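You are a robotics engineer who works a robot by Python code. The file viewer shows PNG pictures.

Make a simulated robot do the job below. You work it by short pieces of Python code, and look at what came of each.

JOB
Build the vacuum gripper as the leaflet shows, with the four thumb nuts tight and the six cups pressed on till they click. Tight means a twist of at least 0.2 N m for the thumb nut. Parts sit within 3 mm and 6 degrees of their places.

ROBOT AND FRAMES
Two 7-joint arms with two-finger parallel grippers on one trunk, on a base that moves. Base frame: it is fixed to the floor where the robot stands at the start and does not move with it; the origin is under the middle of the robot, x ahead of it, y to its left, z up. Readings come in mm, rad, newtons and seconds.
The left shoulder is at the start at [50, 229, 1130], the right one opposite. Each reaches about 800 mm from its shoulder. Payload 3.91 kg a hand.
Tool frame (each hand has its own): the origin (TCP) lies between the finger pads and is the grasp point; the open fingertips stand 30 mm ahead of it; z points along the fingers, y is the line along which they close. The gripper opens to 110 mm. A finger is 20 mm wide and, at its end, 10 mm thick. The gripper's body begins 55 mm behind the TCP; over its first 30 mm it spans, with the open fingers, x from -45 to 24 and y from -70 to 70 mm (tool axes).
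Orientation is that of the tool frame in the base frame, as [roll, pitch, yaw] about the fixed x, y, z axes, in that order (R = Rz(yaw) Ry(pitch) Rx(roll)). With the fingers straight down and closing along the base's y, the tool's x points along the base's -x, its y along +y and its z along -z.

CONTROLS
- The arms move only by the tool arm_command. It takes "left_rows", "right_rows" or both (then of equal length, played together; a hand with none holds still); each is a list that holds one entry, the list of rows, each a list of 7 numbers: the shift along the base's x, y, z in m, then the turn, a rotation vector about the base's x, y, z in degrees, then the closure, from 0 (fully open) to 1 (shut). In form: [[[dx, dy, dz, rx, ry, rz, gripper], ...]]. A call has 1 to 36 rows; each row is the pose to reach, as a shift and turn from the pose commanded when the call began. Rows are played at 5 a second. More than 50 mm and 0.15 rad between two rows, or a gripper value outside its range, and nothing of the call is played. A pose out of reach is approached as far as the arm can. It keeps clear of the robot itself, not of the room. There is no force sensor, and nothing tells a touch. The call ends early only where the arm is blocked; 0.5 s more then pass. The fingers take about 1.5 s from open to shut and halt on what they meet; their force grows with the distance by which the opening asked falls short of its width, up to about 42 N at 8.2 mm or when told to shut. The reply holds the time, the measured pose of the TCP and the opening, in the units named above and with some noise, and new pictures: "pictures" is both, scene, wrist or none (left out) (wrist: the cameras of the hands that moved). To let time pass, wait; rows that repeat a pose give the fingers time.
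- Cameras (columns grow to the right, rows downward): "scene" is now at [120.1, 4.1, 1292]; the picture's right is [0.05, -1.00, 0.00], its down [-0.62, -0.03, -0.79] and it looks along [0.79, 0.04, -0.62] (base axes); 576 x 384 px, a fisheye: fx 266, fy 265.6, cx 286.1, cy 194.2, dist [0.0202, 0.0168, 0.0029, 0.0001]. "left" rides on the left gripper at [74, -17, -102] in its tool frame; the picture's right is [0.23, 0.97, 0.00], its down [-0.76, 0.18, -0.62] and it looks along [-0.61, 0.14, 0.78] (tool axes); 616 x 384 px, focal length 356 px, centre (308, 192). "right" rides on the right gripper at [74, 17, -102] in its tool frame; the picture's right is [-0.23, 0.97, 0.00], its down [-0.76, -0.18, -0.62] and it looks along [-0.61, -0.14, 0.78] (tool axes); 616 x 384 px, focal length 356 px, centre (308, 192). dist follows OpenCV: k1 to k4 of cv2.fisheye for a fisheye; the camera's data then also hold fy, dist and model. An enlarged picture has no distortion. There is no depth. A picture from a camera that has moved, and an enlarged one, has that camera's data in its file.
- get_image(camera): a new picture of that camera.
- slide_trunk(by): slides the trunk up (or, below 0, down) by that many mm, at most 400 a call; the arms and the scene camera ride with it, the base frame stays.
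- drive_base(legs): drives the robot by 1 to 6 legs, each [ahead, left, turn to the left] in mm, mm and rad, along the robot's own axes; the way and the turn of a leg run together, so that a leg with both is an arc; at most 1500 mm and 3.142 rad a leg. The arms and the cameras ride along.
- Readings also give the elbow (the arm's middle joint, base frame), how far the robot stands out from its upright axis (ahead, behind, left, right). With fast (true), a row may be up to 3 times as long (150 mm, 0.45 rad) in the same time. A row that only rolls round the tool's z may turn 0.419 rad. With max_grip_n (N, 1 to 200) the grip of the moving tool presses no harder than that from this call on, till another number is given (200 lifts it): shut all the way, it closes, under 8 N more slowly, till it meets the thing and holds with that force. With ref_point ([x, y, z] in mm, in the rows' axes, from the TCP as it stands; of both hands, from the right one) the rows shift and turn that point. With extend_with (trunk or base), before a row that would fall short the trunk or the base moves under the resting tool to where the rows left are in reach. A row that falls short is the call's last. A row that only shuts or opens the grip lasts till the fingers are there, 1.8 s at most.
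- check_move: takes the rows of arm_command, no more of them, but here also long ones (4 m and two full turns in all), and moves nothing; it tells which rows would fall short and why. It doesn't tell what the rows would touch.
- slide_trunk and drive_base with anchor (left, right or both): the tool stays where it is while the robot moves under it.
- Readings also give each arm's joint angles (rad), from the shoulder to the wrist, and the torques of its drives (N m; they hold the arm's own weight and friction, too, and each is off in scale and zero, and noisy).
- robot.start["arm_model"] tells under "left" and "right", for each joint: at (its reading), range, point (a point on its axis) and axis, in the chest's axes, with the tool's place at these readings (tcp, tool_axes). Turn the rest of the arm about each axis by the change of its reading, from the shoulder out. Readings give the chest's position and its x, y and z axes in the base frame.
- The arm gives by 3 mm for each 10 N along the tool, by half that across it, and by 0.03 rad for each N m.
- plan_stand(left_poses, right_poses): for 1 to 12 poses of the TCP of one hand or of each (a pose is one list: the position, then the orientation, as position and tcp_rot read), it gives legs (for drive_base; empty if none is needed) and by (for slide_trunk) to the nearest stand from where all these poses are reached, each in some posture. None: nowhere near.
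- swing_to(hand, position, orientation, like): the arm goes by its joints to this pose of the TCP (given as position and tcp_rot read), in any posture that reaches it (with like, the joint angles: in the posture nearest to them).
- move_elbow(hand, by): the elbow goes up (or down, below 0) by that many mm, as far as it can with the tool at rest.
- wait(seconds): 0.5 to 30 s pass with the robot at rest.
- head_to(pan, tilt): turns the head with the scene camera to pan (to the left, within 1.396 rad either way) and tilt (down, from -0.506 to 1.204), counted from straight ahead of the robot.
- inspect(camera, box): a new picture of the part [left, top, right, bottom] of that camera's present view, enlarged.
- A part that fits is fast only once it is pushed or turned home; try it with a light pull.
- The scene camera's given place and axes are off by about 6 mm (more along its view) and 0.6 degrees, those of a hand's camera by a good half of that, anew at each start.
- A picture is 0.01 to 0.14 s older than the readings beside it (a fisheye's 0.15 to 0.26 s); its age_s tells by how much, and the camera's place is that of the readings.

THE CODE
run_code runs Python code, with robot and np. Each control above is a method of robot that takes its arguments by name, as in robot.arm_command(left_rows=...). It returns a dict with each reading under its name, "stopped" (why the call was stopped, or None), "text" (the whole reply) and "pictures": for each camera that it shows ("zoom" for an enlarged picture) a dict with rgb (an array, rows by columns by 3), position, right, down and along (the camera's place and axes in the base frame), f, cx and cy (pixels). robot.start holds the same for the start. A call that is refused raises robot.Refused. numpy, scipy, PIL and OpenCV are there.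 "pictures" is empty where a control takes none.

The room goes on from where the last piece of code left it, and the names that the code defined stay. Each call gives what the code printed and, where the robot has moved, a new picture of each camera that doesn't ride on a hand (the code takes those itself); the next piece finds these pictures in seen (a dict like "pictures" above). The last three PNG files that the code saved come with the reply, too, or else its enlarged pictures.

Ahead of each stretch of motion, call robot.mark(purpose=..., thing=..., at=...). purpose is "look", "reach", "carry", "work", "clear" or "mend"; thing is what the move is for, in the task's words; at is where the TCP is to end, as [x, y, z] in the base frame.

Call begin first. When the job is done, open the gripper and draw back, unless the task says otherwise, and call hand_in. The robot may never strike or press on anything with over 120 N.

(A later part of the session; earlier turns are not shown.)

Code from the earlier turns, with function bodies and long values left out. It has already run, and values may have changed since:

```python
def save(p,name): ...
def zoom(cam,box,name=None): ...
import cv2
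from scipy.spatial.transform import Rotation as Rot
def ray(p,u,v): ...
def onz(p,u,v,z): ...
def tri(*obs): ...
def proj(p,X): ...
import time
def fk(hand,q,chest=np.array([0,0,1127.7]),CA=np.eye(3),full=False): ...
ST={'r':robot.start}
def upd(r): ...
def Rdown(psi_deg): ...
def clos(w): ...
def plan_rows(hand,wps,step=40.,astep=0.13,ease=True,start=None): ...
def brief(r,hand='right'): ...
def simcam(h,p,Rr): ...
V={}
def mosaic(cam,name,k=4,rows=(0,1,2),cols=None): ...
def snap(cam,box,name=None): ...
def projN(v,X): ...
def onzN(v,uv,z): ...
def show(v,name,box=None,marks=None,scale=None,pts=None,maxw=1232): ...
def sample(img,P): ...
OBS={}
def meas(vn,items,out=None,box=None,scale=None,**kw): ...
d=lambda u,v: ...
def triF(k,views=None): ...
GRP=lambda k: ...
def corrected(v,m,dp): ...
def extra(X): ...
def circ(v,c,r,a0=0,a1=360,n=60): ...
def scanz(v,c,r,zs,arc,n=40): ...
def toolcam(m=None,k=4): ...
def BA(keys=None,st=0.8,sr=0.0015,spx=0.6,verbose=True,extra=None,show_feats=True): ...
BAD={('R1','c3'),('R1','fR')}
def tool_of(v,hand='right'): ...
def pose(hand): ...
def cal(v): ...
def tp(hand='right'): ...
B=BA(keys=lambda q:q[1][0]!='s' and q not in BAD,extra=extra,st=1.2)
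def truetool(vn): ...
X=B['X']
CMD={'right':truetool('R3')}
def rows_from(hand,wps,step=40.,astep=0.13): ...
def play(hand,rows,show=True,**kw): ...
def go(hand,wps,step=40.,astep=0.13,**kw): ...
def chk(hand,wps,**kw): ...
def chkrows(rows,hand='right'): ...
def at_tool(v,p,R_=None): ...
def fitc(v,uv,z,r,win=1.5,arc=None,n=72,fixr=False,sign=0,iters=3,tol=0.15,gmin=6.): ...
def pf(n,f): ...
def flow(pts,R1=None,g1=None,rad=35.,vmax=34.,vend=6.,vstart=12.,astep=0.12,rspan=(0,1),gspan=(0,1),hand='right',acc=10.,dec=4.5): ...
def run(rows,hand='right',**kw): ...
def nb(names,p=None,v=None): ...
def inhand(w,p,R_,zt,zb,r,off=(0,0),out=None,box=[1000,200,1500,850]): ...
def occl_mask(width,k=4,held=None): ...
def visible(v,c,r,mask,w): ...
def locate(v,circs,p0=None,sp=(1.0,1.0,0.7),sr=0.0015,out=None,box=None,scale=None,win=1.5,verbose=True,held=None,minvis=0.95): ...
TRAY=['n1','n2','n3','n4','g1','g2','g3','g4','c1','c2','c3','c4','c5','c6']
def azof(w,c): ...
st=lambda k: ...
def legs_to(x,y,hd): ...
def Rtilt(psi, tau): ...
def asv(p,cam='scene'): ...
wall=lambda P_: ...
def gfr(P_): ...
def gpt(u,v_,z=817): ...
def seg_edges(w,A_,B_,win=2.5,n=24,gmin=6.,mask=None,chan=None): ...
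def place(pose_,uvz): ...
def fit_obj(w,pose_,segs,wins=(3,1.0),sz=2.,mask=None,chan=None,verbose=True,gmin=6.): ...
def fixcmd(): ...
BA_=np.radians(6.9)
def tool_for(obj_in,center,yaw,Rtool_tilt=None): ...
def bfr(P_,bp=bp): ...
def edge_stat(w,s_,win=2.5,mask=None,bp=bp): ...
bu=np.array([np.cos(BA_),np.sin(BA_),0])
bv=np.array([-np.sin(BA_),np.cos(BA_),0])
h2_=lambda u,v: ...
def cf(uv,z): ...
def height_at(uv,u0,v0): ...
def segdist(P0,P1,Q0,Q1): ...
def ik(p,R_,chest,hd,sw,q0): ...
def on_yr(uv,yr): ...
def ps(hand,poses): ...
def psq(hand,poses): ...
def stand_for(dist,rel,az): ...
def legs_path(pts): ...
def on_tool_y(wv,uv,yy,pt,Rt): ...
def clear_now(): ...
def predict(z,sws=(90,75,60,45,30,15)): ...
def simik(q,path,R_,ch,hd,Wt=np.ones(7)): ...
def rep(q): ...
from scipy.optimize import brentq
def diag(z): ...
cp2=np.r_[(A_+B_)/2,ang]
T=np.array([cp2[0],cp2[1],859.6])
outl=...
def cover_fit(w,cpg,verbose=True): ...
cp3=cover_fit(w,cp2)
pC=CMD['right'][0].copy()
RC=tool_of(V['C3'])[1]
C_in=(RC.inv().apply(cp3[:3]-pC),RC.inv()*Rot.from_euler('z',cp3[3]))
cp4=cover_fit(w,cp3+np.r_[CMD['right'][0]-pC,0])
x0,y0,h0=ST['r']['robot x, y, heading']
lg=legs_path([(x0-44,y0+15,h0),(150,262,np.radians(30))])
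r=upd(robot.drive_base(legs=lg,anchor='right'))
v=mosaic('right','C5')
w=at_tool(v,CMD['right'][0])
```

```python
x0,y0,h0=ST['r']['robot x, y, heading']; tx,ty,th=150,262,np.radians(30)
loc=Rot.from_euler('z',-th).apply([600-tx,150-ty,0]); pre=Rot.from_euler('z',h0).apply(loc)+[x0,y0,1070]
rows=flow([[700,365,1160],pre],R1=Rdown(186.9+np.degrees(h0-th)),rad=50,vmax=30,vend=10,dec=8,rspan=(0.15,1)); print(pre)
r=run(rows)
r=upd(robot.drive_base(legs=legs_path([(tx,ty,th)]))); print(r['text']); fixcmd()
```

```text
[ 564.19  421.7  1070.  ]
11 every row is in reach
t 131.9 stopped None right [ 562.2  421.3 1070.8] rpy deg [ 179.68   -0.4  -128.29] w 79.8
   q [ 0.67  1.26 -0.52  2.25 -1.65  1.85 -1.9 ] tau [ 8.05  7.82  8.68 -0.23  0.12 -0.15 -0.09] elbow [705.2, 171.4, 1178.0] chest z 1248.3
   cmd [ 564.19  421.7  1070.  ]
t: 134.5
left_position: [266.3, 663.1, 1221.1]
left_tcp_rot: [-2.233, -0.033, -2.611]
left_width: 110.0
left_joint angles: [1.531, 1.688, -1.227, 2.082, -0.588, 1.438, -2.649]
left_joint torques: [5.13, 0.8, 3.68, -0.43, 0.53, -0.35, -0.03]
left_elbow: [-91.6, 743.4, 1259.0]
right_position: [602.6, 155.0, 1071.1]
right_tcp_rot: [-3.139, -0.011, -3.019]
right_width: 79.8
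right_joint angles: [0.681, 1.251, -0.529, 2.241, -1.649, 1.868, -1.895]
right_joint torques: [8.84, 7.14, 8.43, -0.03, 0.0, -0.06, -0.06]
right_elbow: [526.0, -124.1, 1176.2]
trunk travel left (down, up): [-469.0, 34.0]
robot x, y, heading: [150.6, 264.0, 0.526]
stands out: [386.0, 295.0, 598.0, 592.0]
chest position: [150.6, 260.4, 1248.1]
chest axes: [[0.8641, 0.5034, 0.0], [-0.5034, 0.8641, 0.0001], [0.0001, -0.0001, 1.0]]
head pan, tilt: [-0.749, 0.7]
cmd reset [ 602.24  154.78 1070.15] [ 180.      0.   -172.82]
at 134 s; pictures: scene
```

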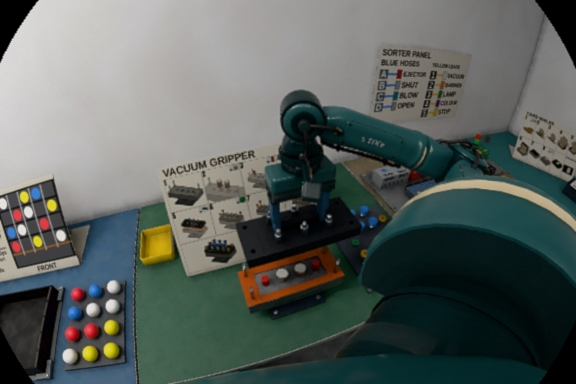

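```python
BC=np.array([591.25,171.04,879.4]);bp=np.r_[BC,BA_]
T,Rt_,psi=tool_for(C_in,[BC[0],BC[1],964.5],BA_); print(T,psi)
r=run(flow([T],R1=Rt_,vmax=24,vend=6,dec=5))
v=mosaic('right','C6'); w=at_tool(v,CMD['right'][0])
cp6=cover_fit(w,np.r_[BC[:2],964.5,BA_]); print('in body frame',bfr(cp6[:3],bp),np.degrees(cp6[3]-BA_),'normal',(tool_of(v)[1]*C_in[1]).apply([0,0,1])*1e3)
show(v,'a.png',[0,0,1232,600],pts=[projN(w,place(bp,[(-48,v_,0) for v_ in range(-116,0,4)]))])
sv=snap('scene',[232,200,362,320],'S6'); ws=cal(sv)
pb=projN(ws,place(bp,[(-48,v_,0) for v_ in range(-116,117,4)]+[(u,116,0) for u in range(-48,49,4)]+[(-31,s*100,z) for s in (-1,1) for z in range(2,40,3)]))
pc=projN(ws,place(cp6,[(-48,v_,0) for v_ in range(-116,117,4)]+[(u,116,0) for u in range(-48,49,4)]+[(u,v_,0) for u in (-31,31) for v_ in (-100,100)]))
show(sv,'b.png',pts=[pb,pc],scale=2)
```

```text
[591.44 171.22 998.71] -173.02734811496273
5 every row is in reach
t 135.8 stopped None right [591.8 171.3 998.3] rpy deg [ 179.97   -0.57 -172.92] w 79.8
   q [ 0.59  1.22 -0.7   2.24 -1.84  1.7  -1.87] tau [ 7.99  7.74  8.19  1.36 -0.06 -0.13 -0.07] elbow [522.6, -117.4, 1159.8] chest z 1249.7
   cmd [591.44 171.22 998.71]
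cover [590.8  170.62 964.55] yaw 7.27 r 4.78 4.86 inl 0.94 0.93 uv [204.1  476.96] [2183.22  594.74] front edge (23, -48.02, 'slope deg 0.31') back (16, 47.75, 'slope deg -0.62')
in body frame [[ -0.5   -0.36 964.55]] 0.37387339481081655 normal [  3.     3.33 999.99]
at 136 s; pictures: scene, a.png, b.png
```

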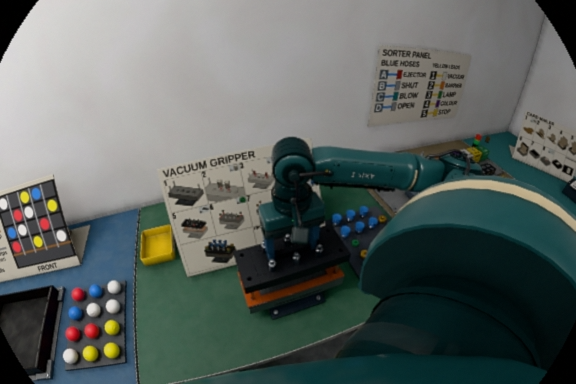

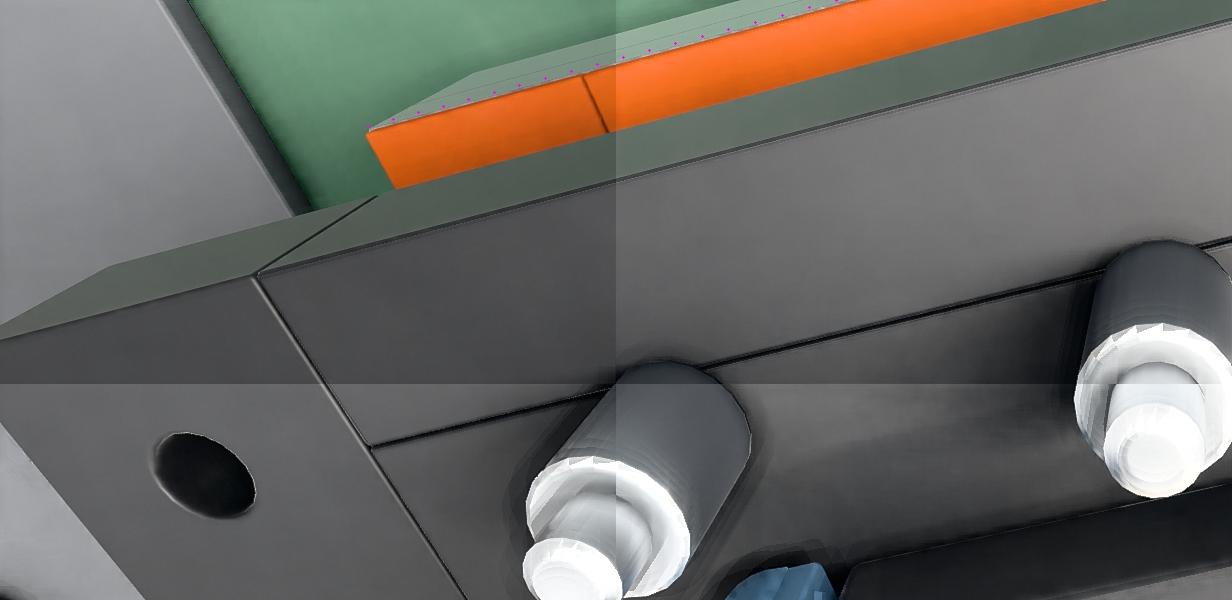

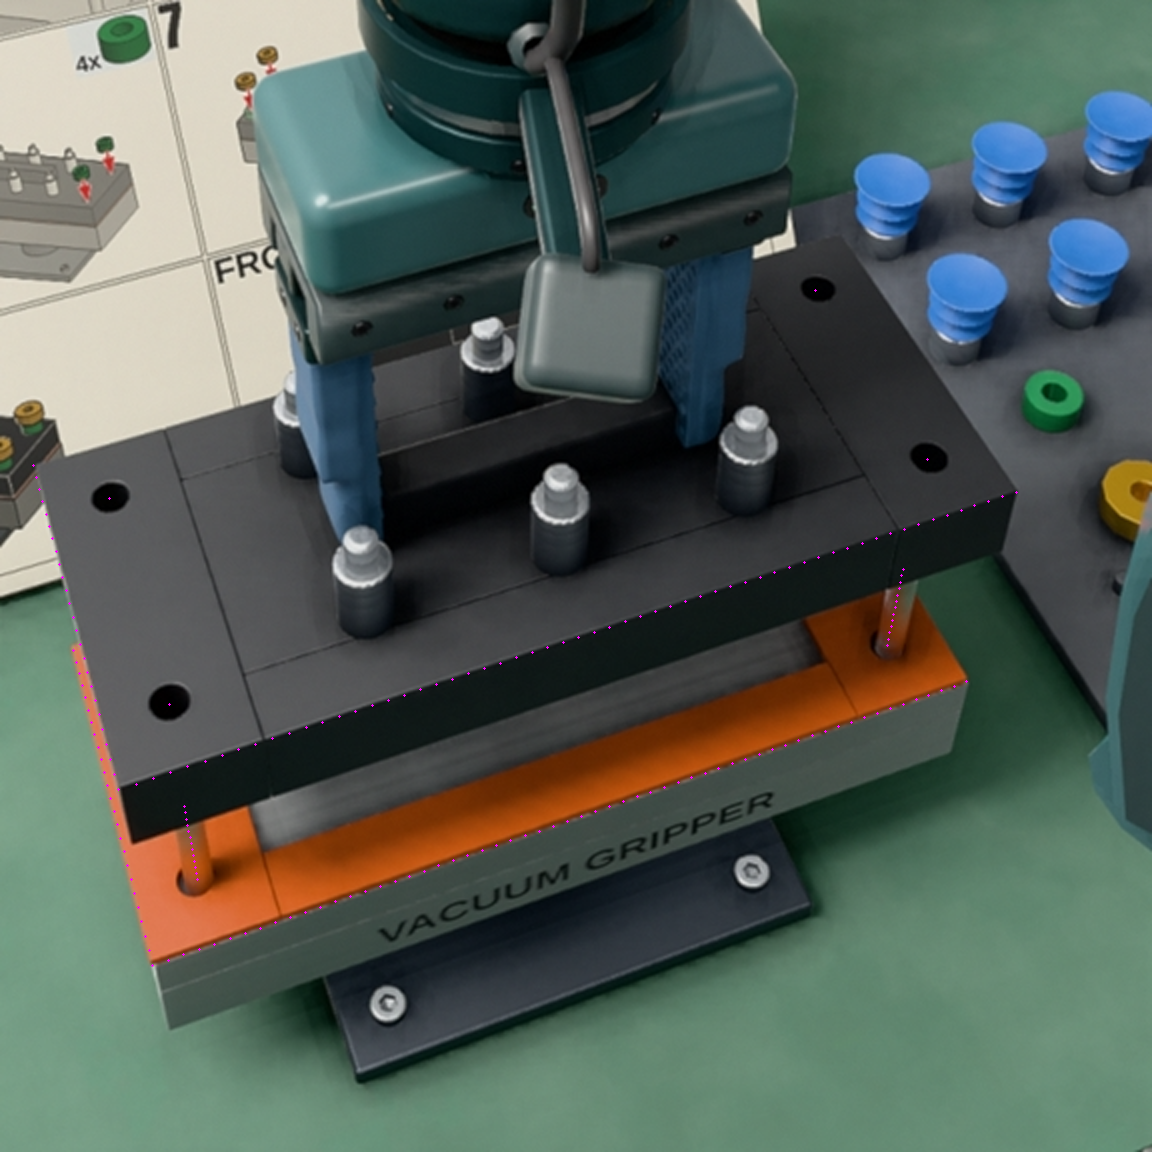

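```python
s2=lambda u,v:((u+.5)/2-.5,(v+.5)/2-.5)
for k,uv in (('FL',(169,702)),('BL',(110,496)),('FR',(929,458)),('BR',(817,289))):
    f=fitc(ws,s2(*uv),964.55,4.8,win=1.5,gmin=2); print(k,bfr(f['c'],bp),round(f['r'],2))
print('body corners scene',bfr(onzN(ws,[s2(153,965),s2(968,681)],879.4),bp),'cover corners',bfr(onzN(ws,[s2(120,787),s2(1014,491)],964.55),bp))
for k,uv in (('sFL',(199,883)),('sFR',(891,648))):
    az=azof(ws,X[k]);f=fitc(ws,s2(*uv),881.4,4.0,win=1.2,arc=(az+100,az+260),fixr=True,gmin=2);print(k,None if f is None else (bfr(f['c'],bp),f['inl']))
print('hand cam: body corner',bfr(onzN(w,(369,131),879.4),bp),'front edge (gasket)',edge_stat(w,[(-48,-112,2),(-48,-45,2)],bp=bp,win=1.5),'right (gasket)',edge_stat(w,[(-46,-116,2),(-39,-116,2)],bp=bp,win=1.5))
print('cover bottom corner',[bfr(onzN(w,(110,266),964.55-t),cp6)[0] for t in (22,23,24)])
show(v,'a.png',[330,40,630,220],scale=4)
show(sv,'b.png',[40,380,160,520],scale=7);show(sv,'c.png',[400,260,520,400],scale=7)
```

```text
FL [[-31.68  99.31 964.55]] 4.67
BL [[ 30.12  99.57 964.55]] 4.55
FR [[ -30.65 -101.23  964.55]] 4.67
BR [[  31.33 -100.97  964.55]] 4.62
body corners scene [[ -48.02  115.85  879.4 ]
 [ -48.02 -116.51  879.4 ]] cover corners [[ -48.82  114.82  964.55]
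 [ -47.39 -116.33  964.55]]
sFL (array([[-31.55, 100.46, 881.4 ]]), np.float64(0.71875))
sFR (array([[ -32.7 , -100.22,  881.4 ]]), np.float64(0.8125))
hand cam: body corner [[ -47.36 -116.32  879.4 ]] front edge (gasket) (22, -47.65, 'slope deg 0.01') right (gasket) (22, -116.04, 'slope deg -0.32')
cover bottom corner [array([ -48.61, -112.73,  942.55]), array([ -48.47, -113.57,  941.55]), array([ -48.33, -114.41,  940.55])]
at 136 s; pictures: a.png, b.png, c.png
```

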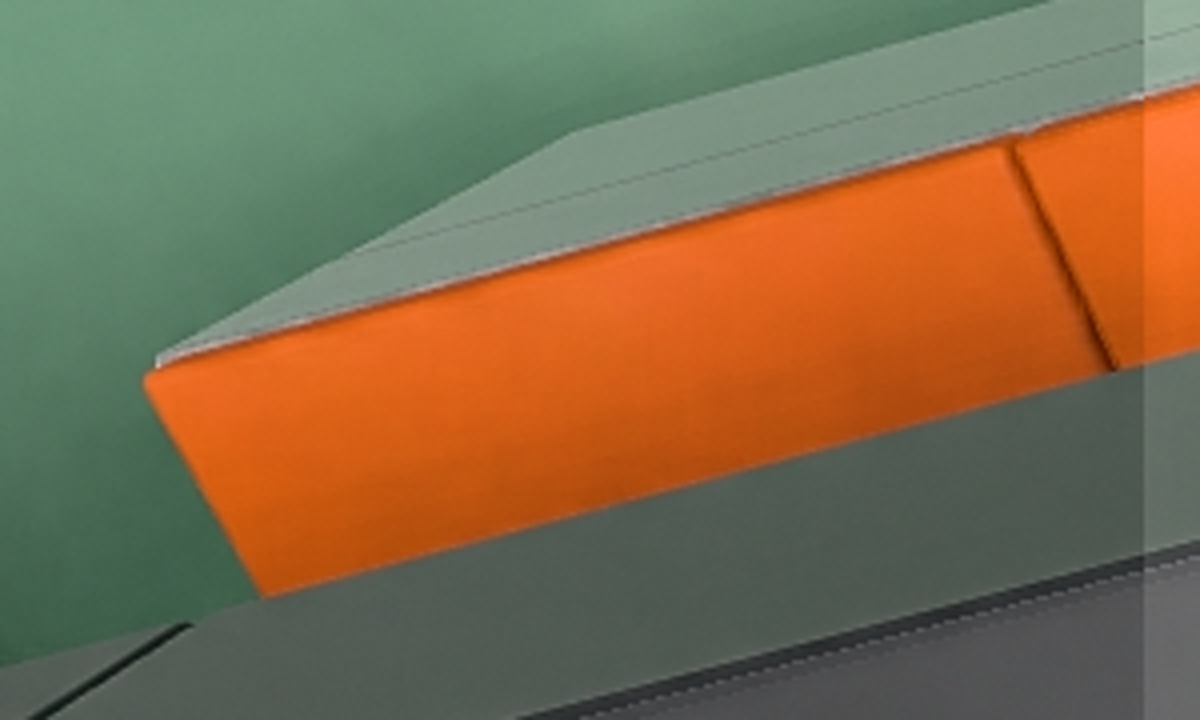

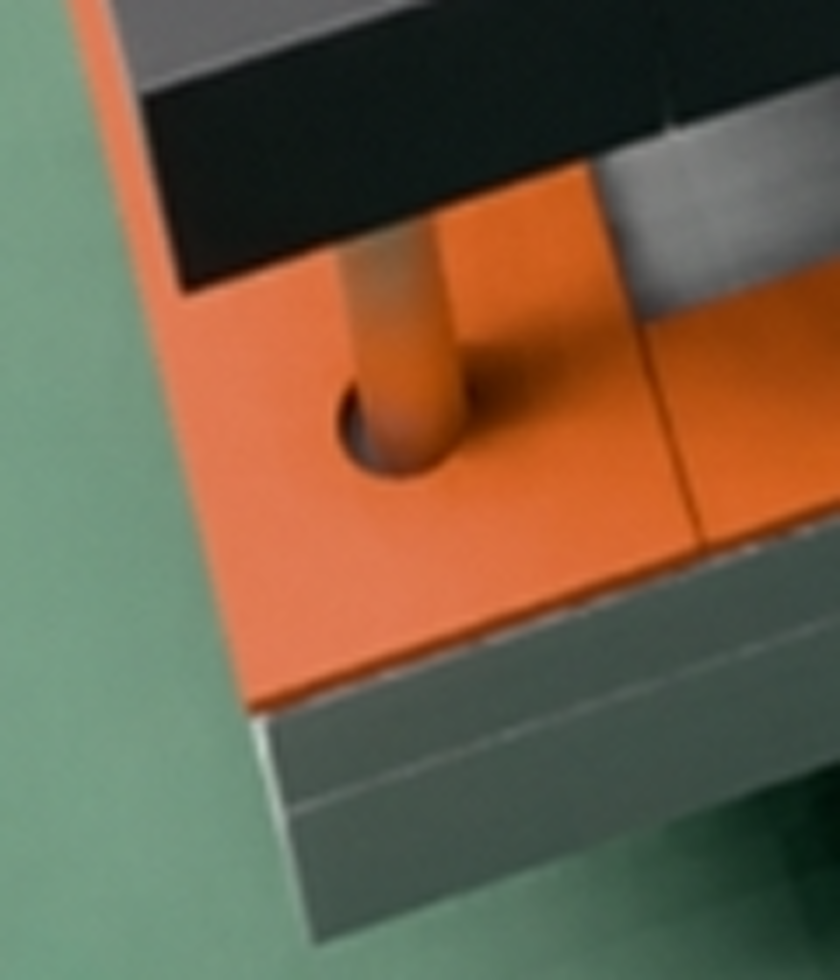

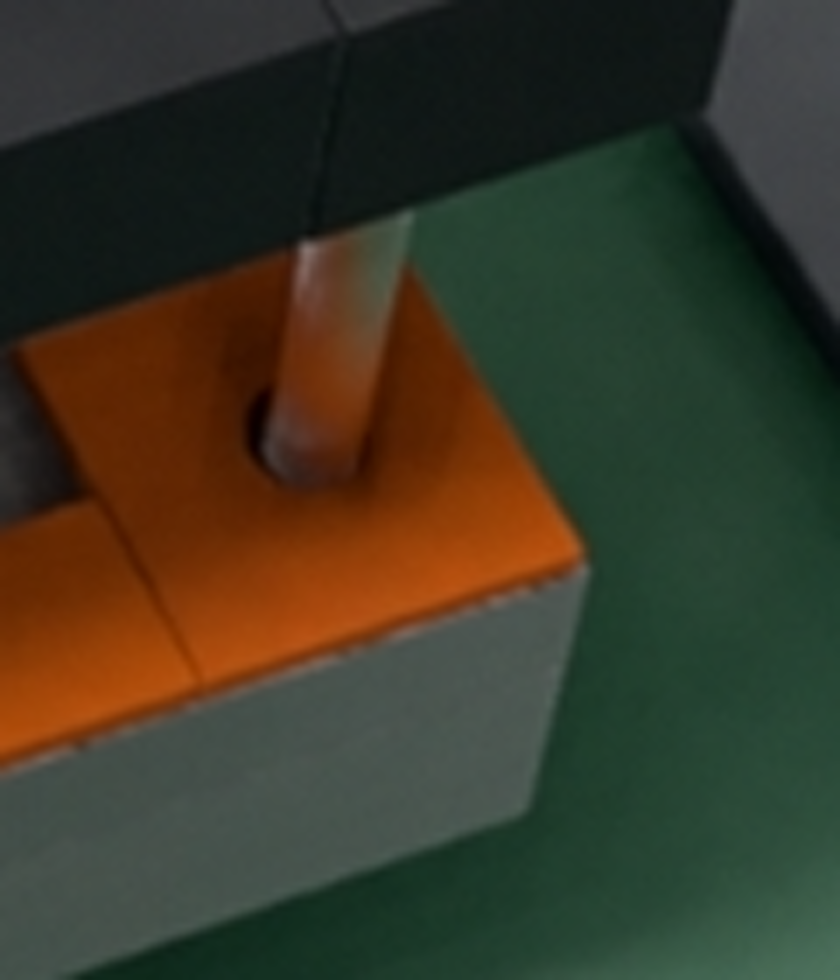

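```python
c=CMD['right'][0]+0.4*bu+0.3*bv; Rn=Rot.from_euler('z',-0.33,degrees=True)*CMD['right'][1]
r=go('right',[dict(p=c+[0,0,-5],R=Rn,n=2),dict(p=c+[0,0,-21],step=4)]); tp()
sv=snap('scene',[232,200,362,320],'S7'); ws=cal(sv)
zz=CMD['right'][0][2]-34.2
for k,(u,v_) in (('FL',(-31,100)),('BL',(31,100)),('FR',(-31,-100)),('BR',(31,-100))):
    f=fitc(ws,place(bp,(u,v_,0))[0],zz,4.8,win=2,gmin=2); print(k,None if f is None else (bfr(f['c'],bp),round(f['r'],2)))
show(sv,'b.png',scale=1.6)
```

```text
t 137.4 stopped None right [592.5 172.  977.5] rpy deg [-179.85   -0.69 -173.26] w 79.8
   q [ 0.55  1.21 -0.73  2.22 -1.9   1.65 -1.87] tau [ 8.64  7.    8.22  1.4   0.09 -0.01 -0.04] elbow [519.5, -118.2, 1155.1] chest z 1249.7
   cmd [591.8  171.57 977.71]
   true [592.32 171.8  977.54] psi -173.34 z axis tilt mrad [-9.3 -4.9]
FL (array([[-31.93,  99.77, 943.51]]), np.float64(4.66))
BL (array([[ 29.87,  99.52, 943.51]]), np.float64(4.58))
FR (array([[ -32.06, -100.62,  943.51]]), np.float64(4.63))
BR (array([[  29.98, -100.83,  943.51]]), np.float64(4.52))
at 137 s; pictures: scene, b.png
```

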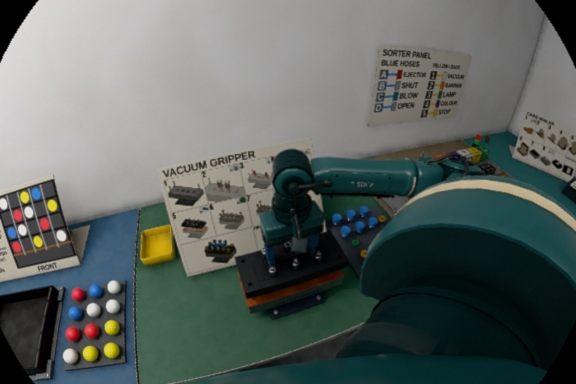

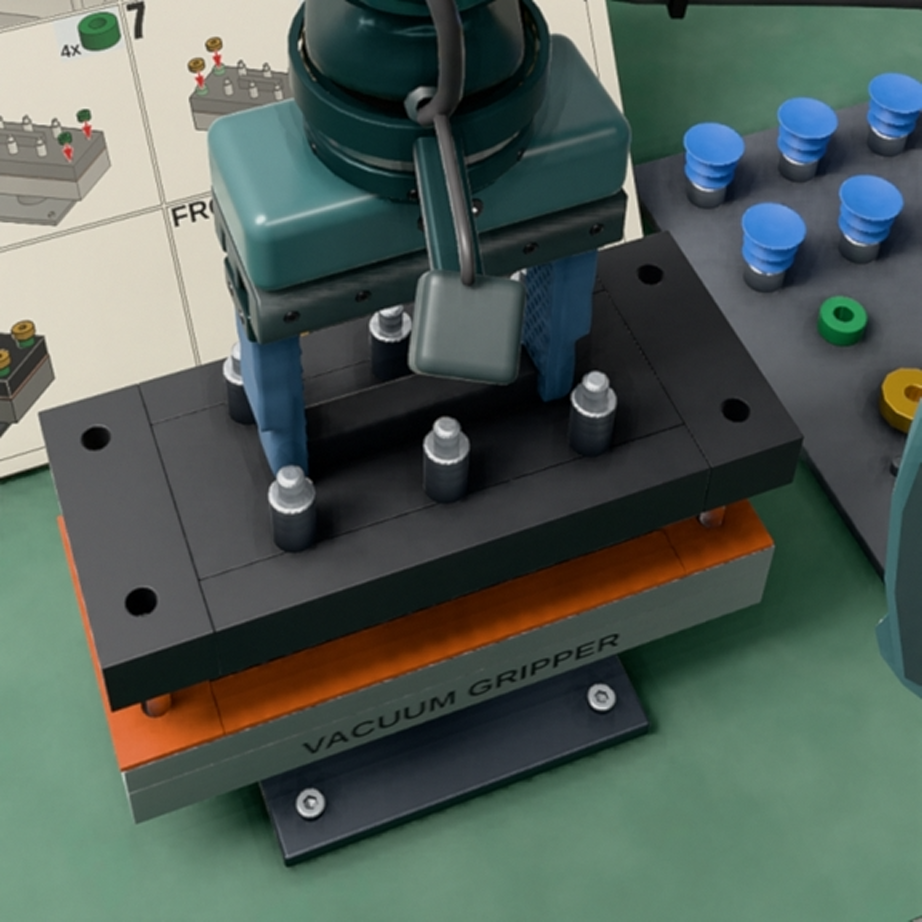

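```python
c=CMD['right'][0]+0.3*bu
r=go('right',[dict(p=[c[0],c[1],950],step=9.3),dict(p=[c[0],c[1],939],step=4)]); tp()
v=mosaic('right','C8'); show(v,'a.png',[0,0,2464,1152])
sv=snap('scene',[232,205,362,325],'S8'); show(sv,'b.png',scale=1.6)
```

```text
t 139.0 stopped None right [591.6 171.4 943.5] rpy deg [-179.97   -0.46 -173.15] w 79.8
   q [ 0.49  1.19 -0.78  2.18 -1.98  1.57 -1.89] tau [ 6.58  6.49  6.31  0.92 -0.13 -0.22 -0.03] elbow [516.2, -118.0, 1141.1] chest z 1249.7
   cmd [592.1 171.6 939. ]
   true [591.08 170.83 942.  ] psi -173.40 z axis tilt mrad [-6.71 -0.88]
at 139 s; pictures: scene, a.png, b.png
```

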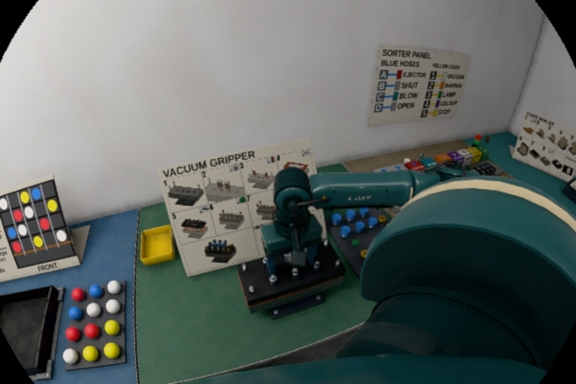

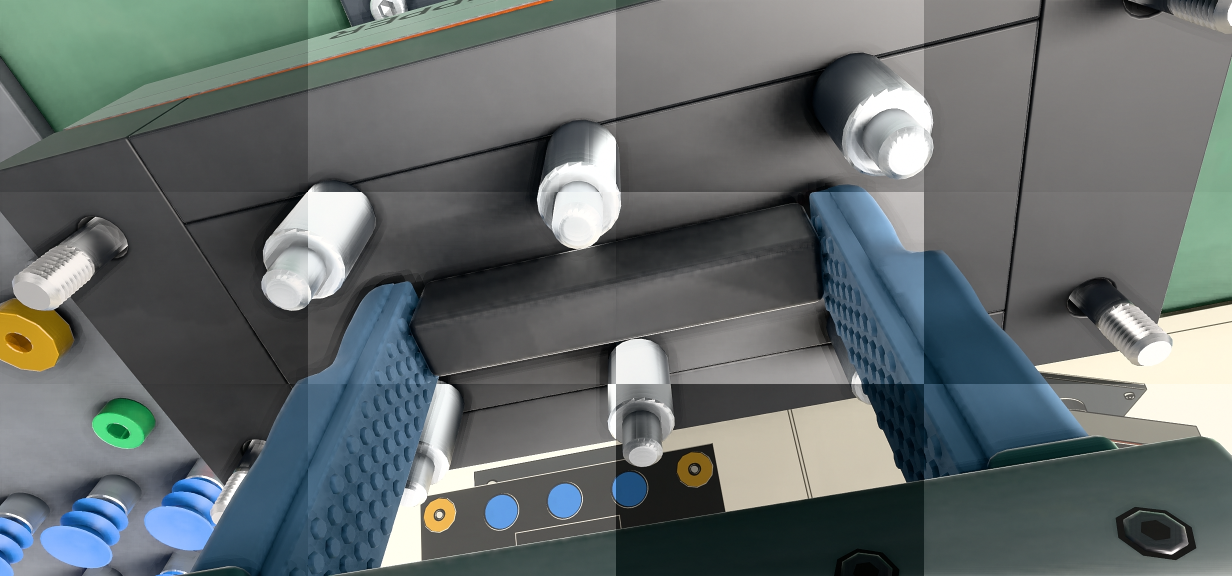

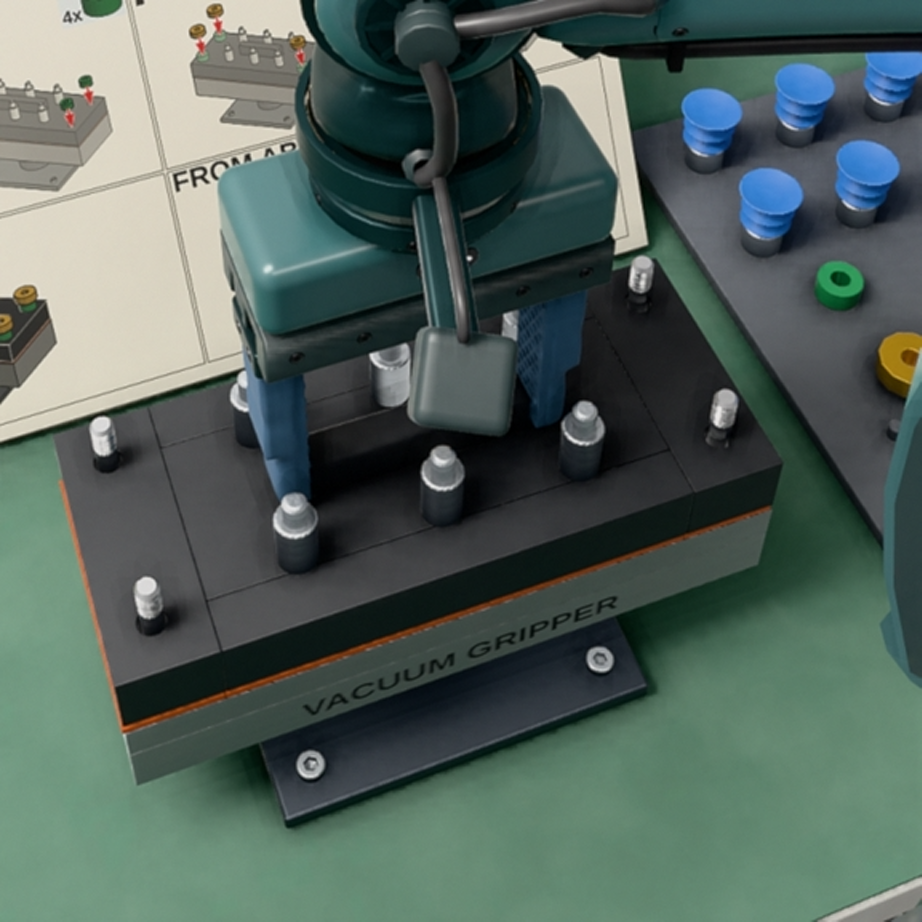

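```python
robot.mark(purpose="clear",thing="cover",at=[592,171,1010])
r=play('right',[[0,0,0.002,0,0,0,clos(96)]]*2,show=False)
c=CMD['right'][0]
r=run(flow([[c[0],c[1],1010]],vend=14,dec=10))
v=mosaic('right','K0'); show(v,'a.png',[0,0,2464,1152])
PEG=onzN(B['V']['R1'],[d(532,140),d(443,154),d(356,167),d(271,180)],813.5);print(PEG)
pC_,RC_,wK=locate(v,[st(k) for k in ('sFL','sFR','sBL','sBR')],win=1.5,sp=(1.5,1.5,1.5))
```

```text
4 every row is in reach
t 140.9 stopped None right [ 592.6  171.4 1009.2] rpy deg [-179.79   -0.46 -173.26] w 95.3
   q [ 0.62  1.22 -0.69  2.25 -1.81  1.72 -1.85] tau [ 7.56  6.45  7.29  0.46  0.04  0.02 -0.13] elbow [526.2, -117.7, 1160.3] chest z 1249.5
   cmd [ 592.1  171.6 1010. ]
[[ 618.16  -40.19  813.5 ]
 [ 624.31  -90.1   813.5 ]
 [ 630.08 -139.9   813.5 ]
 [ 636.   -189.66  813.5 ]]
located [ 592.02  171.73 1009.74] cmd [ 592.1  171.6 1010. ] rot [0. 0. 0.] tilt [-8.09 -3.71] fit []
at 141 s; pictures: scene, a.png
```

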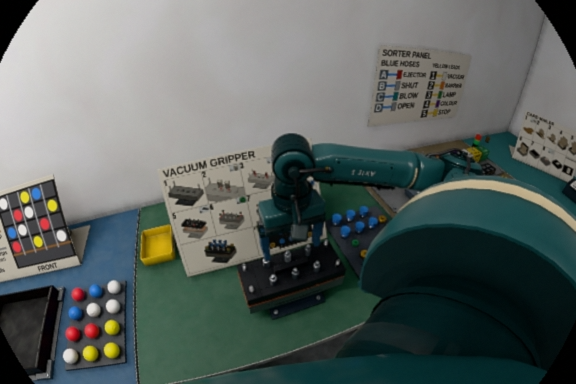

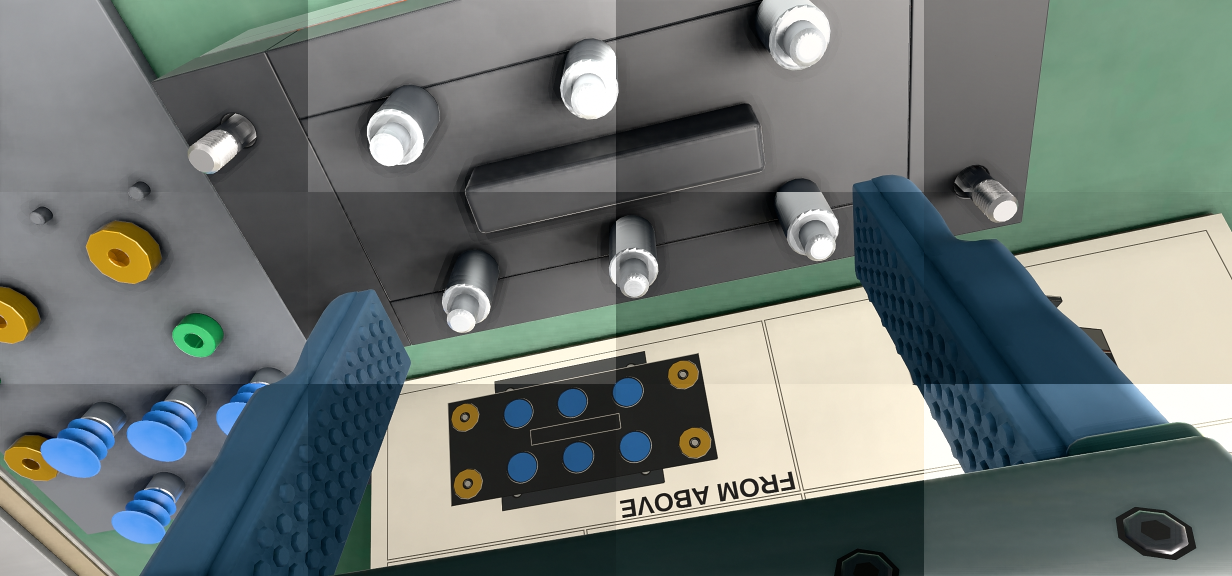

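```python
def blur(w):
    if 'blur' not in w: w['blur']=cv2.GaussianBlur(w['rgb'].astype(np.float32),(0,0),0.8)
    return w['blur']
def coarse(w,c,rings,search=2.5,step=0.125):
    """rings: list of (r,dz,a0,a1 relative to the view azimuth). best (x,y) by summed edge contrast"""
    img=blur(w);az=azof(w,c);g=np.arange(-search,search+1e-6,step);DX,DY=np.meshgrid(g,g);sc=0
    for r,dz,a0,a1 in rings:
        th=np.radians(az+np.linspace(a0,a1,max(8,int((a1-a0)/9))));o=[]
        for rr in (r-0.15,r+0.15):
            P=np.stack([c[0]+DX[...,None]+rr*np.cos(th),c[1]+DY[...,None]+rr*np.sin(th),np.full(DX.shape+th.shape,c[2]+dz)],-1)
            o.append(sample(img,projN(w,P.reshape(-1,3))).reshape(P.shape))
        sc=sc+np.sqrt(np.linalg.norm(o[0]-o[1],axis=-1)).sum(-1)
    i=np.unravel_index(np.argmax(sc),sc.shape); return np.array([c[0]+DX[i],c[1]+DY[i],c[2]])
STUD=[(3.0,0,0,351),(4.0,-1.2,-70,70)]
def stud(w,k,search=2.5):
    c=coarse(w,X[k],STUD,search); f=fitc(w,c,c[2],3.0,win=0.35,fixr=True,gmin=2,iters=2)
    return (c,None) if f is None else (f['c'],f)
w=at_tool(V['K0'],CMD['right'][0])
for k in ('sFR','sBL'):
    c,f=stud(w,k);print(k,c,bfr(c,bp),X[k],None if f is None else (f['inl'],f['rms']))
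    u=projN(w,c)[0]; show(w,k+'.png',[u[0]-90,u[1]-90,u[0]+90,u[1]+90],scale=4,pts=[circ(w,c,3.0),circ(w,c-[0,0,1.2],4.0)])
```

```text
sFR [573.25  66.81 929.4 ] [[ -30.39 -101.31  929.4 ]] [572.8  68.4 929.4] (np.float64(0.9722222222222222), 0.09943205610598875)
sBL [611.87 275.45 929.4 ] [[ 33.01 101.18 929.4 ]] [610.2 273.7 929.4] (np.float64(1.0), 0.04995195386006254)
at 141 s; pictures: sFR.png, sBL.png
```

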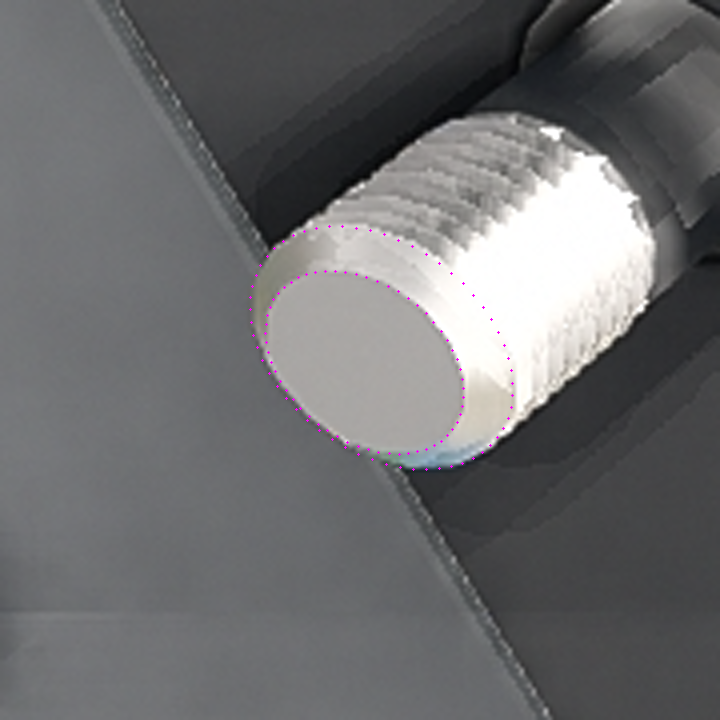

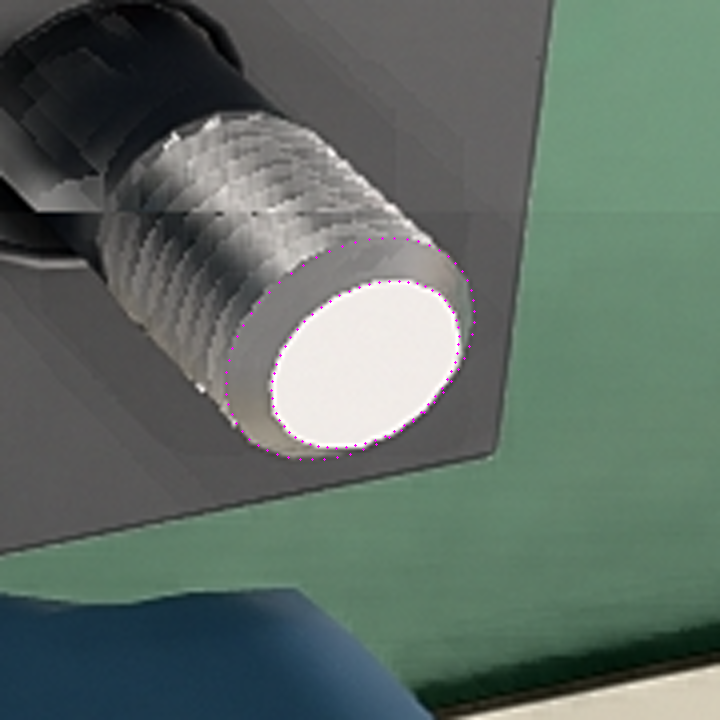

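```python
RAD={'n':4.43,'g':4.43,'c':13.97}
def auto_obs(vn,feats,held=None):
    v=V[vn];rd=v['read'];p0=0.5*(tool_of(v)[0]+np.array(rd['right_position']));w=at_tool(v,p0);mask=occl_mask(rd['right_width'],held=held);got=[]
    for k in feats:
        c=X[k].copy()
        if k[0]=='s': c[2]=930.5; r=3.0; rings=STUD
        elif k[0]=='h': r=9.4 if k in('h1','h4') else 13.36; rings=[(r,0,0,351)]
        else: r=RAD[k[0]]; rings=[(r,0,0,351)]
        if visible(v,c,r+1.5,mask,w).mean()<0.999: continue
        c=coarse(w,c,rings,3.0,0.2); f=fitc(w,c,c[2],r,win=0.45,gmin=2,iters=2)
        if f is None or f['inl']<0.85 or abs(f['r']-r)>0.04*r+0.05: continue
        OBS[(vn,k)]=f;got.append(k)
    w.pop('blur',None); return got
for k in [q for q in OBS if q[1][0]=='s']: del OBS[k]
SS=['sFL','sBL','sFR','sBR']
for vn,fs,held in (('R1',SS,None),('R5',TRAY,None),('R6',TRAY,(21,16,54)),('R9',TRAY,None),('R10',TRAY,(11,16,52)),('R13',TRAY,None),('R14',TRAY,(11,16,52)),
                   ('R8',['h1'],None),('R11',SS,(11,16,52)),('R12',SS,(11,16,52)),('R15',SS+['g1'],(11,16,52)),('R17',SS+['n1'],None),('G7',SS,None),('C8',SS+['g1'],None),('K0',SS+['g1','n2'],None)):
    print(vn,auto_obs(vn,fs,held))
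def extra2(Xf):
    o=list(extra(Xf)[1:])
    H_={k:Xf(k) for k in ('h1','h2','h3','h4')+tuple(SS)}
    c=np.mean([H_[k][:2] for k in H_],0);a=np.arctan2(*(sum(H_[k][:2] for k in ('sFL','sBL'))-sum(H_[k][:2] for k in ('sFR','sBR')))[[1,0]])-np.pi/2
    for k,(u,v_) in dict(h1=(0,62),h2=(0,22),h3=(0,-22),h4=(0,-62),sFL=(-31,100),sBL=(31,100),sFR=(-31,-100),sBR=(31,-100)).items():
        o+=list((H_[k][:2]-place([c[0],c[1],0,a],(u,v_,0))[0][:2])/0.05)
    return np.array(o)
# average the two pose readings of each view
for vn in {q[0] for q in OBS}:
    v=V[vn]
    if v['cam']=='right' and 'pos_raw' not in v:
        v['pos_raw']=v['position'].copy(); v['position']=v['position']+0.5*(np.array(v['read']['right_position'])-tool_of(v)[0])
t0=time.time();B2=BA(keys=lambda q:q not in BAD and q[0]!='R8',extra=extra2,st=0.8,sr=0.002);print(time.time()-t0)
```

```text
R1 ['sFR', 'sBR']
R5 ['n3', 'g2', 'g3']
R6 ['n3', 'g2', 'g3']
R9 ['n1', 'n4', 'g3', 'g4', 'c3']
R10 ['n1']
R13 ['n3', 'g1', 'c4', 'c5']
R14 ['n1', 'c1']
R8 []
R11 ['sFL', 'sBL']
R12 ['sBL']
R15 ['g1']
R17 []
G7 ['sBR']
C8 ['sBL', 'sFR', 'g1']
K0 ['sFR', 'g1', 'n2']
cost 15.933964544425272 nres 332 npar 179
fing [ 1.03  9.73 29.84 -0.23 -0.2 ] [ 0.1   0.04  0.25 -1.24  0.51  0.41  0.61 -0.08  0.08 -0.26 -0.32  1.13
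 -1.04 -0.4 ]
mount right [ 0.04 -0.75  3.58  2.66  3.11  6.55] +- [0.33 0.52 0.68 1.22 1.42 0.99]
mount left [ 1.8  -0.81 -4.39  3.39 -0.04 -1.41] +- [1.57 1.48 2.58 3.24 3.2  2.95]
mount scene [-0.5  -0.57 -4.26  4.56  2.69  8.81] +- [1.39 1.33 1.24 2.52 2.7  2.34]
pose C8 [ 1.02  0.17 -0.16  0.65  0.39  0.33]
pose G7 [ 0.    0.1   0.02  0.05 -0.01  0.03]
pose K0 [-0.23  0.02  0.03 -0.45  0.07  0.63]
pose L1 [-0.31  0.13 -0.06 -0.54  0.57 -0.4 ]
pose R1 [ 0.17 -0.34 -0.37 -0.49 -0.07 -1.22]
pose R10 [ 0.63  0.3  -0.46  0.47 -0.71  0.16]
pose R11 [-1.23  0.3   0.82  0.01  1.09  0.26]
pose R12 [ 0.43  0.22  0.01  0.12 -0.23  0.11]
pose R13 [ 0.2   0.13  0.45 -0.05 -0.2   0.93]
pose R14 [-0.35  0.08 -0.21  0.24  0.19 -0.28]
pose R15 [-0.01 -0.3   0.3  -0.87 -0.15 -0.18]
pose R2 [-0.13 -0.13 -0.23  0.45 -0.85 -1.51]
pose R3 [-0.17  0.02 -0.17  0.32 -0.15 -0.4 ]
pose R5 [-0.09 -0.16 -0.52  0.19  0.56 -0.21]
pose R6 [ 0.22  0.07  0.08  0.05 -0.57  0.09]
pose R9 [-0.16 -0.68  0.44 -1.91  0.53  0.65]
pose S1 [-0.03  0.02  0.07  0.26 -0.39 -0.62]
c1 [727.84 -27.66 842.78] sz 0.9 R1 0.2px r13.83 | S1t 0.2px r14.01 | R14 0.0px r13.93
c2 [733.85 -77.23 842.78] sz 0.9 R1 0.3px r13.91 | S1t 0.2px r13.95 | R2 0.2px r13.96
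c3 [ 739.84 -126.92  842.78] sz 0.9 S1t 0.1px r14.00 | R2 0.3px r13.96 | R9 0.1px r13.95
c4 [782.53 -21.09 842.78] sz 0.9 R1 0.1px r13.99 | S1t 0.1px r14.01 | R13 0.0px r13.94
c5 [788.44 -70.74 842.78] sz 0.9 R1 0.1px r13.98 | S1t 0.1px r13.98 | R13 0.1px r13.96
c6 [ 794.47 -120.37  842.78] sz 0.9 R1 0.0px r13.95 | S1t 0.1px r14.04
fL [586.47 -58.8  840.44] sz 0.9 R1 0.1px r12.97 | S1t 0.1px r13.05 | R2 0.1px r12.98
fR [ 578.59 -164.38  840.44] sz 0.9 S1t 0.2px r13.06 | R2 0.1px r12.94
g1 [692.62 -49.27 817.9 ] sz 0.9 R2 0.2px r4.46 | R3 0.0px r4.45 | R13 0.2px r4.45 | R15 0.1px r4.40 | C8 0.1px r4.42 | K0 0.2px r4.43
g2 [ 705.73 -179.42  817.9 ] sz 0.9 S1t 0.1px r4.33 | R2 0.0px r4.43 | R5 0.1px r4.46 | R6 0.1px r4.45
g3 [ 652.36 -179.11  817.9 ] sz 0.9 R1 0.1px r4.42 | S1t 0.2px r4.26 | R5 0.1px r4.46 | R6 0.1px r4.45 | R9 0.2px r4.43
g4 [ 619.46 -194.73  817.9 ] sz 0.9 R1 0.1px r4.43 | S1t 0.1px r4.27 | R2 0.1px r4.42 | R9 0.0px r4.44
h1 [584.43 232.66 879.34] sz 0.9 R1 0.1px r9.41 | L1 0.4px r9.24 | S1b 0.1px r9.25
h2 [589.18 192.95 879.34] sz 0.9 R1 0.1px r13.38 | L1 0.0px r13.21 | S1b 0.0px r13.26
h3 [594.4  149.26 879.34] sz 0.9 R1 0.1px r13.38 | L1 0.2px r13.17 | S1b 0.1px r13.27
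h4 [599.15 109.54 879.34] sz 0.9 R1 0.1px r9.41 | L1 0.2px r9.24 | S1b 0.2px r9.26
n1 [ 574.64 -104.51  821.91] sz 0.9 S1t 0.1px r4.19 | R2 0.1px r4.44 | R3 0.1px r4.45 | R9 0.0px r4.44 | R10 0.0px r4.44 | R14 0.0px r4.39
n2 [643.52 -57.97 821.91] sz 0.9 R1 0.2px r4.42 | S1t 0.2px r4.19 | R2 0.2px r4.44 | R3 0.1px r4.45 | K0 0.3px r4.42
n3 [ 668.07 -133.85  821.91] sz 0.9 R1 0.2px r4.40 | S1t 0.2px r4.04 | R5 0.0px r4.45 | R6 0.0px r4.46 | R13 0.1px r4.43
n4 [ 758.81 -175.87  821.91] sz 0.9 S1t 0.2px r4.13 | R2 0.1px r4.36 | R9 0.0px r4.39
sBL [610.7  274.07 930.5 ] sz 0.9 R11 0.1px r2.98 | R12 0.0px r3.00 | C8 0.0px r2.97
sBR [634.45  75.49 930.5 ] sz 0.9 R1 0.2px r2.99 | G7 0.0px r2.98
sFL [549.15 266.72 930.5 ] sz 0.9 R11 0.1px r2.96
sFR [572.88  68.13 930.5 ] sz 0.9 R1 0.0px r2.99 | C8 0.1px r2.98 | K0 0.1px r2.98
41.52568697929382
at 141 s; pictures: none, as the robot has not moved
```

```python
B1=B;B=B2
for k in B['X']: X[k]=B['X'][k]
BC=np.mean([X[k] for k in SS],0);BC[2]=879.34;BA_=np.arctan2(*(X['sFL']+X['sBL']-X['sFR']-X['sBR'])[[1,0]])-np.pi/2;bp=np.r_[BC,BA_];print(BC,np.degrees(BA_))
def reading(v): return 0.5*(tool_of(v)[0]+np.array(v['read']['right_position']))
F=X['g4']
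robot.mark(purpose="reach",thing="first spacer",at=[F[0],F[1],839.5])
upd(robot.head_to(pan=-0.32,tilt=0.92))
r=upd(robot.drive_base(legs=legs_path([(164,135,np.radians(12))]))); print(r['text']); fixcmd()
r=run(flow([[F[0],F[1],930],[F[0],F[1],872]],R1=Rdown(187),g1=clos(30),rad=40,rspan=(0,0.7),gspan=(0,0.75)))
v=mosaic('right','P1')
p,R_,w=locate(v,nb(TRAY),win=1.8)
show(w,'a.png',[0,0,2464,1152],marks={k:projN(w,X[k])[0] for k in TRAY})
```

```text
[591.8  171.1  879.34] 6.816427022532197
t: 143.8
left_position: [400.0, 476.6, 1221.2]
left_tcp_rot: [-2.235, -0.034, -2.926]
left_width: 110.0
left_joint angles: [1.529, 1.688, -1.229, 2.082, -0.59, 1.436, -2.653]
left_joint torques: [5.49, 0.9, 3.58, -1.29, 0.46, -0.22, 0.05]
left_elbow: [86.1, 663.2, 1259.8]
right_position: [557.5, -90.6, 1009.9]
right_tcp_rot: [-3.141, -0.01, 2.944]
right_width: 95.3
right_joint angles: [0.62, 1.216, -0.691, 2.246, -1.813, 1.723, -1.855]
right_joint torques: [7.01, 6.84, 7.43, 0.87, 0.06, -0.11, -0.09]
right_elbow: [407.5, -344.1, 1160.6]
trunk travel left (down, up): [-470.0, 33.0]
robot x, y, heading: [164.7, 134.8, 0.211]
stands out: [386.0, 295.0, 597.0, 588.0]
chest position: [165.6, 130.1, 1250.3]
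chest axes: [[0.9774, 0.2113, 0.0002], [-0.2113, 0.9774, 0.0021], [0.0003, -0.0021, 1.0]]
head pan, tilt: [-0.319, 0.92]
cmd reset [ 557.73  -90.72 1009.07] [180.     0.   168.65]
10 every row is in reach
t 146.3 stopped None right [ 619.8 -191.9  873. ] rpy deg [-179.68   -0.57 -172.8 ] w 30.0
   q [ 0.42  1.24 -0.8   1.76 -1.94  1.3  -2.62] tau [ 7.27 10.19  7.94  1.31  0.04 -0.03 -0.03] elbow [383.3, -350.8, 1152.7] chest z 1250.3
   cmd [ 619.46 -194.73  872.  ]
located [ 618.62 -193.01  872.05] cmd [ 619.46 -194.73  872.  ] rot [1.8  1.56 0.91] tilt [-12.22  -2.74] fit ['0.04/1.00', '0.05/1.00', '0.05/1.00', '0.06/1.00']
at 146 s; pictures: scene, a.png
```

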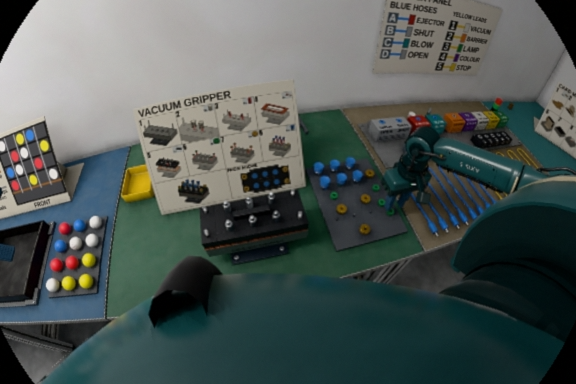

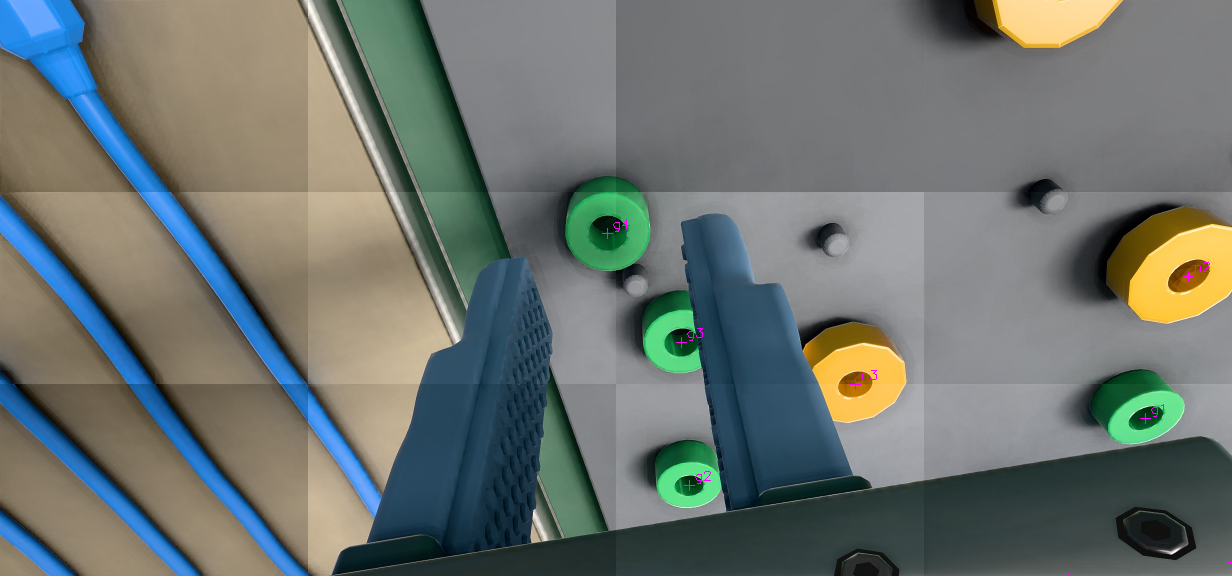

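```python
def tilted(R_,t):  # orientation R_ with the z axis leaning by t (mrad, world x,y)
    return Rot.from_rotvec(np.array([t[1],-t[0],0])*1e-3)*R_
CMD['right']=(p,tilted(CMD['right'][1],(-9,-3)));print(CMD['right'][1].apply([0,0,1])*1e3)
def pick_down(F,z,psi,force=25):
    r=go('right',[dict(p=[F[0],F[1],z+14],R=Rdown(psi),n=2),dict(p=[F[0],F[1],z],step=7)])
    assert not r['stopped']
    return play('right',[[0,0,0,0,0,0,1.0]],max_grip_n=force)
def ring_in_hand(vn,k,zt,rest,held,out='a.png'):
    v=mosaic('right',vn)
    p,R_,w=locate(v,nb(rest),win=1.5,held=held,p0=0.6*CMD['right'][0]+0.4*reading(v))
    c=coarse(w,np.r_[p[:2],zt],[(4.43,0,0,351)],3,0.2); f=fitc(w,c,zt,4.43,win=0.45,gmin=2,iters=2); pf('hole',f)
    t=R_.inv().apply(f['c']-p); print('in tool',t)
    show(w,out,[900,300,1600,900],pts=[f['E']],scale=1.2); w.pop('blur',None)
    CMD['right']=(p,CMD['right'][1]); return t,f
r=pick_down(F,839.6,187)
TRAY.remove('g4')
t_in,f=ring_in_hand('P2','g4',817.9,TRAY,(11,20,33))
```

```text
[  -9.     -3.   -999.96]
t 147.6 stopped None right [ 619.3 -194.3  840.8] rpy deg [-179.62   -0.17 -172.86] w 30.0
   q [ 0.39  1.2  -0.83  1.7  -1.99  1.24 -2.63] tau [ 7.02 10.2   7.65  1.44 -0.05 -0.1  -0.04] elbow [385.1, -345.6, 1136.1] chest z 1250.3
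   cmd [ 619.46 -194.73  839.6 ]
t 148.5 stopped None right [ 619.1 -194.6  840.6] rpy deg [ 179.97   -0.11 -172.86] w 19.0
   q [ 0.39  1.2  -0.83  1.7  -1.99  1.23 -2.64] tau [ 7.4  10.33  7.72  1.13  0.1  -0.13 -0.14] elbow [382.5, -345.0, 1139.0] chest z 1250.3
   cmd [ 619.46 -194.73  839.6 ]
located [ 619.15 -194.81  840.48] cmd [ 619.46 -194.73  839.6 ] rot [ 0.06 -0.57  0.04] tilt [0.59 1.1 ] fit ['0.07/1.00']
hole (array([ 619.49, -194.88,  817.9 ]), 'r 4.45 inl 0.97 rms 0.07')
in tool [-0.32 -0.13 22.58]
at 149 s; pictures: scene, a.png
```

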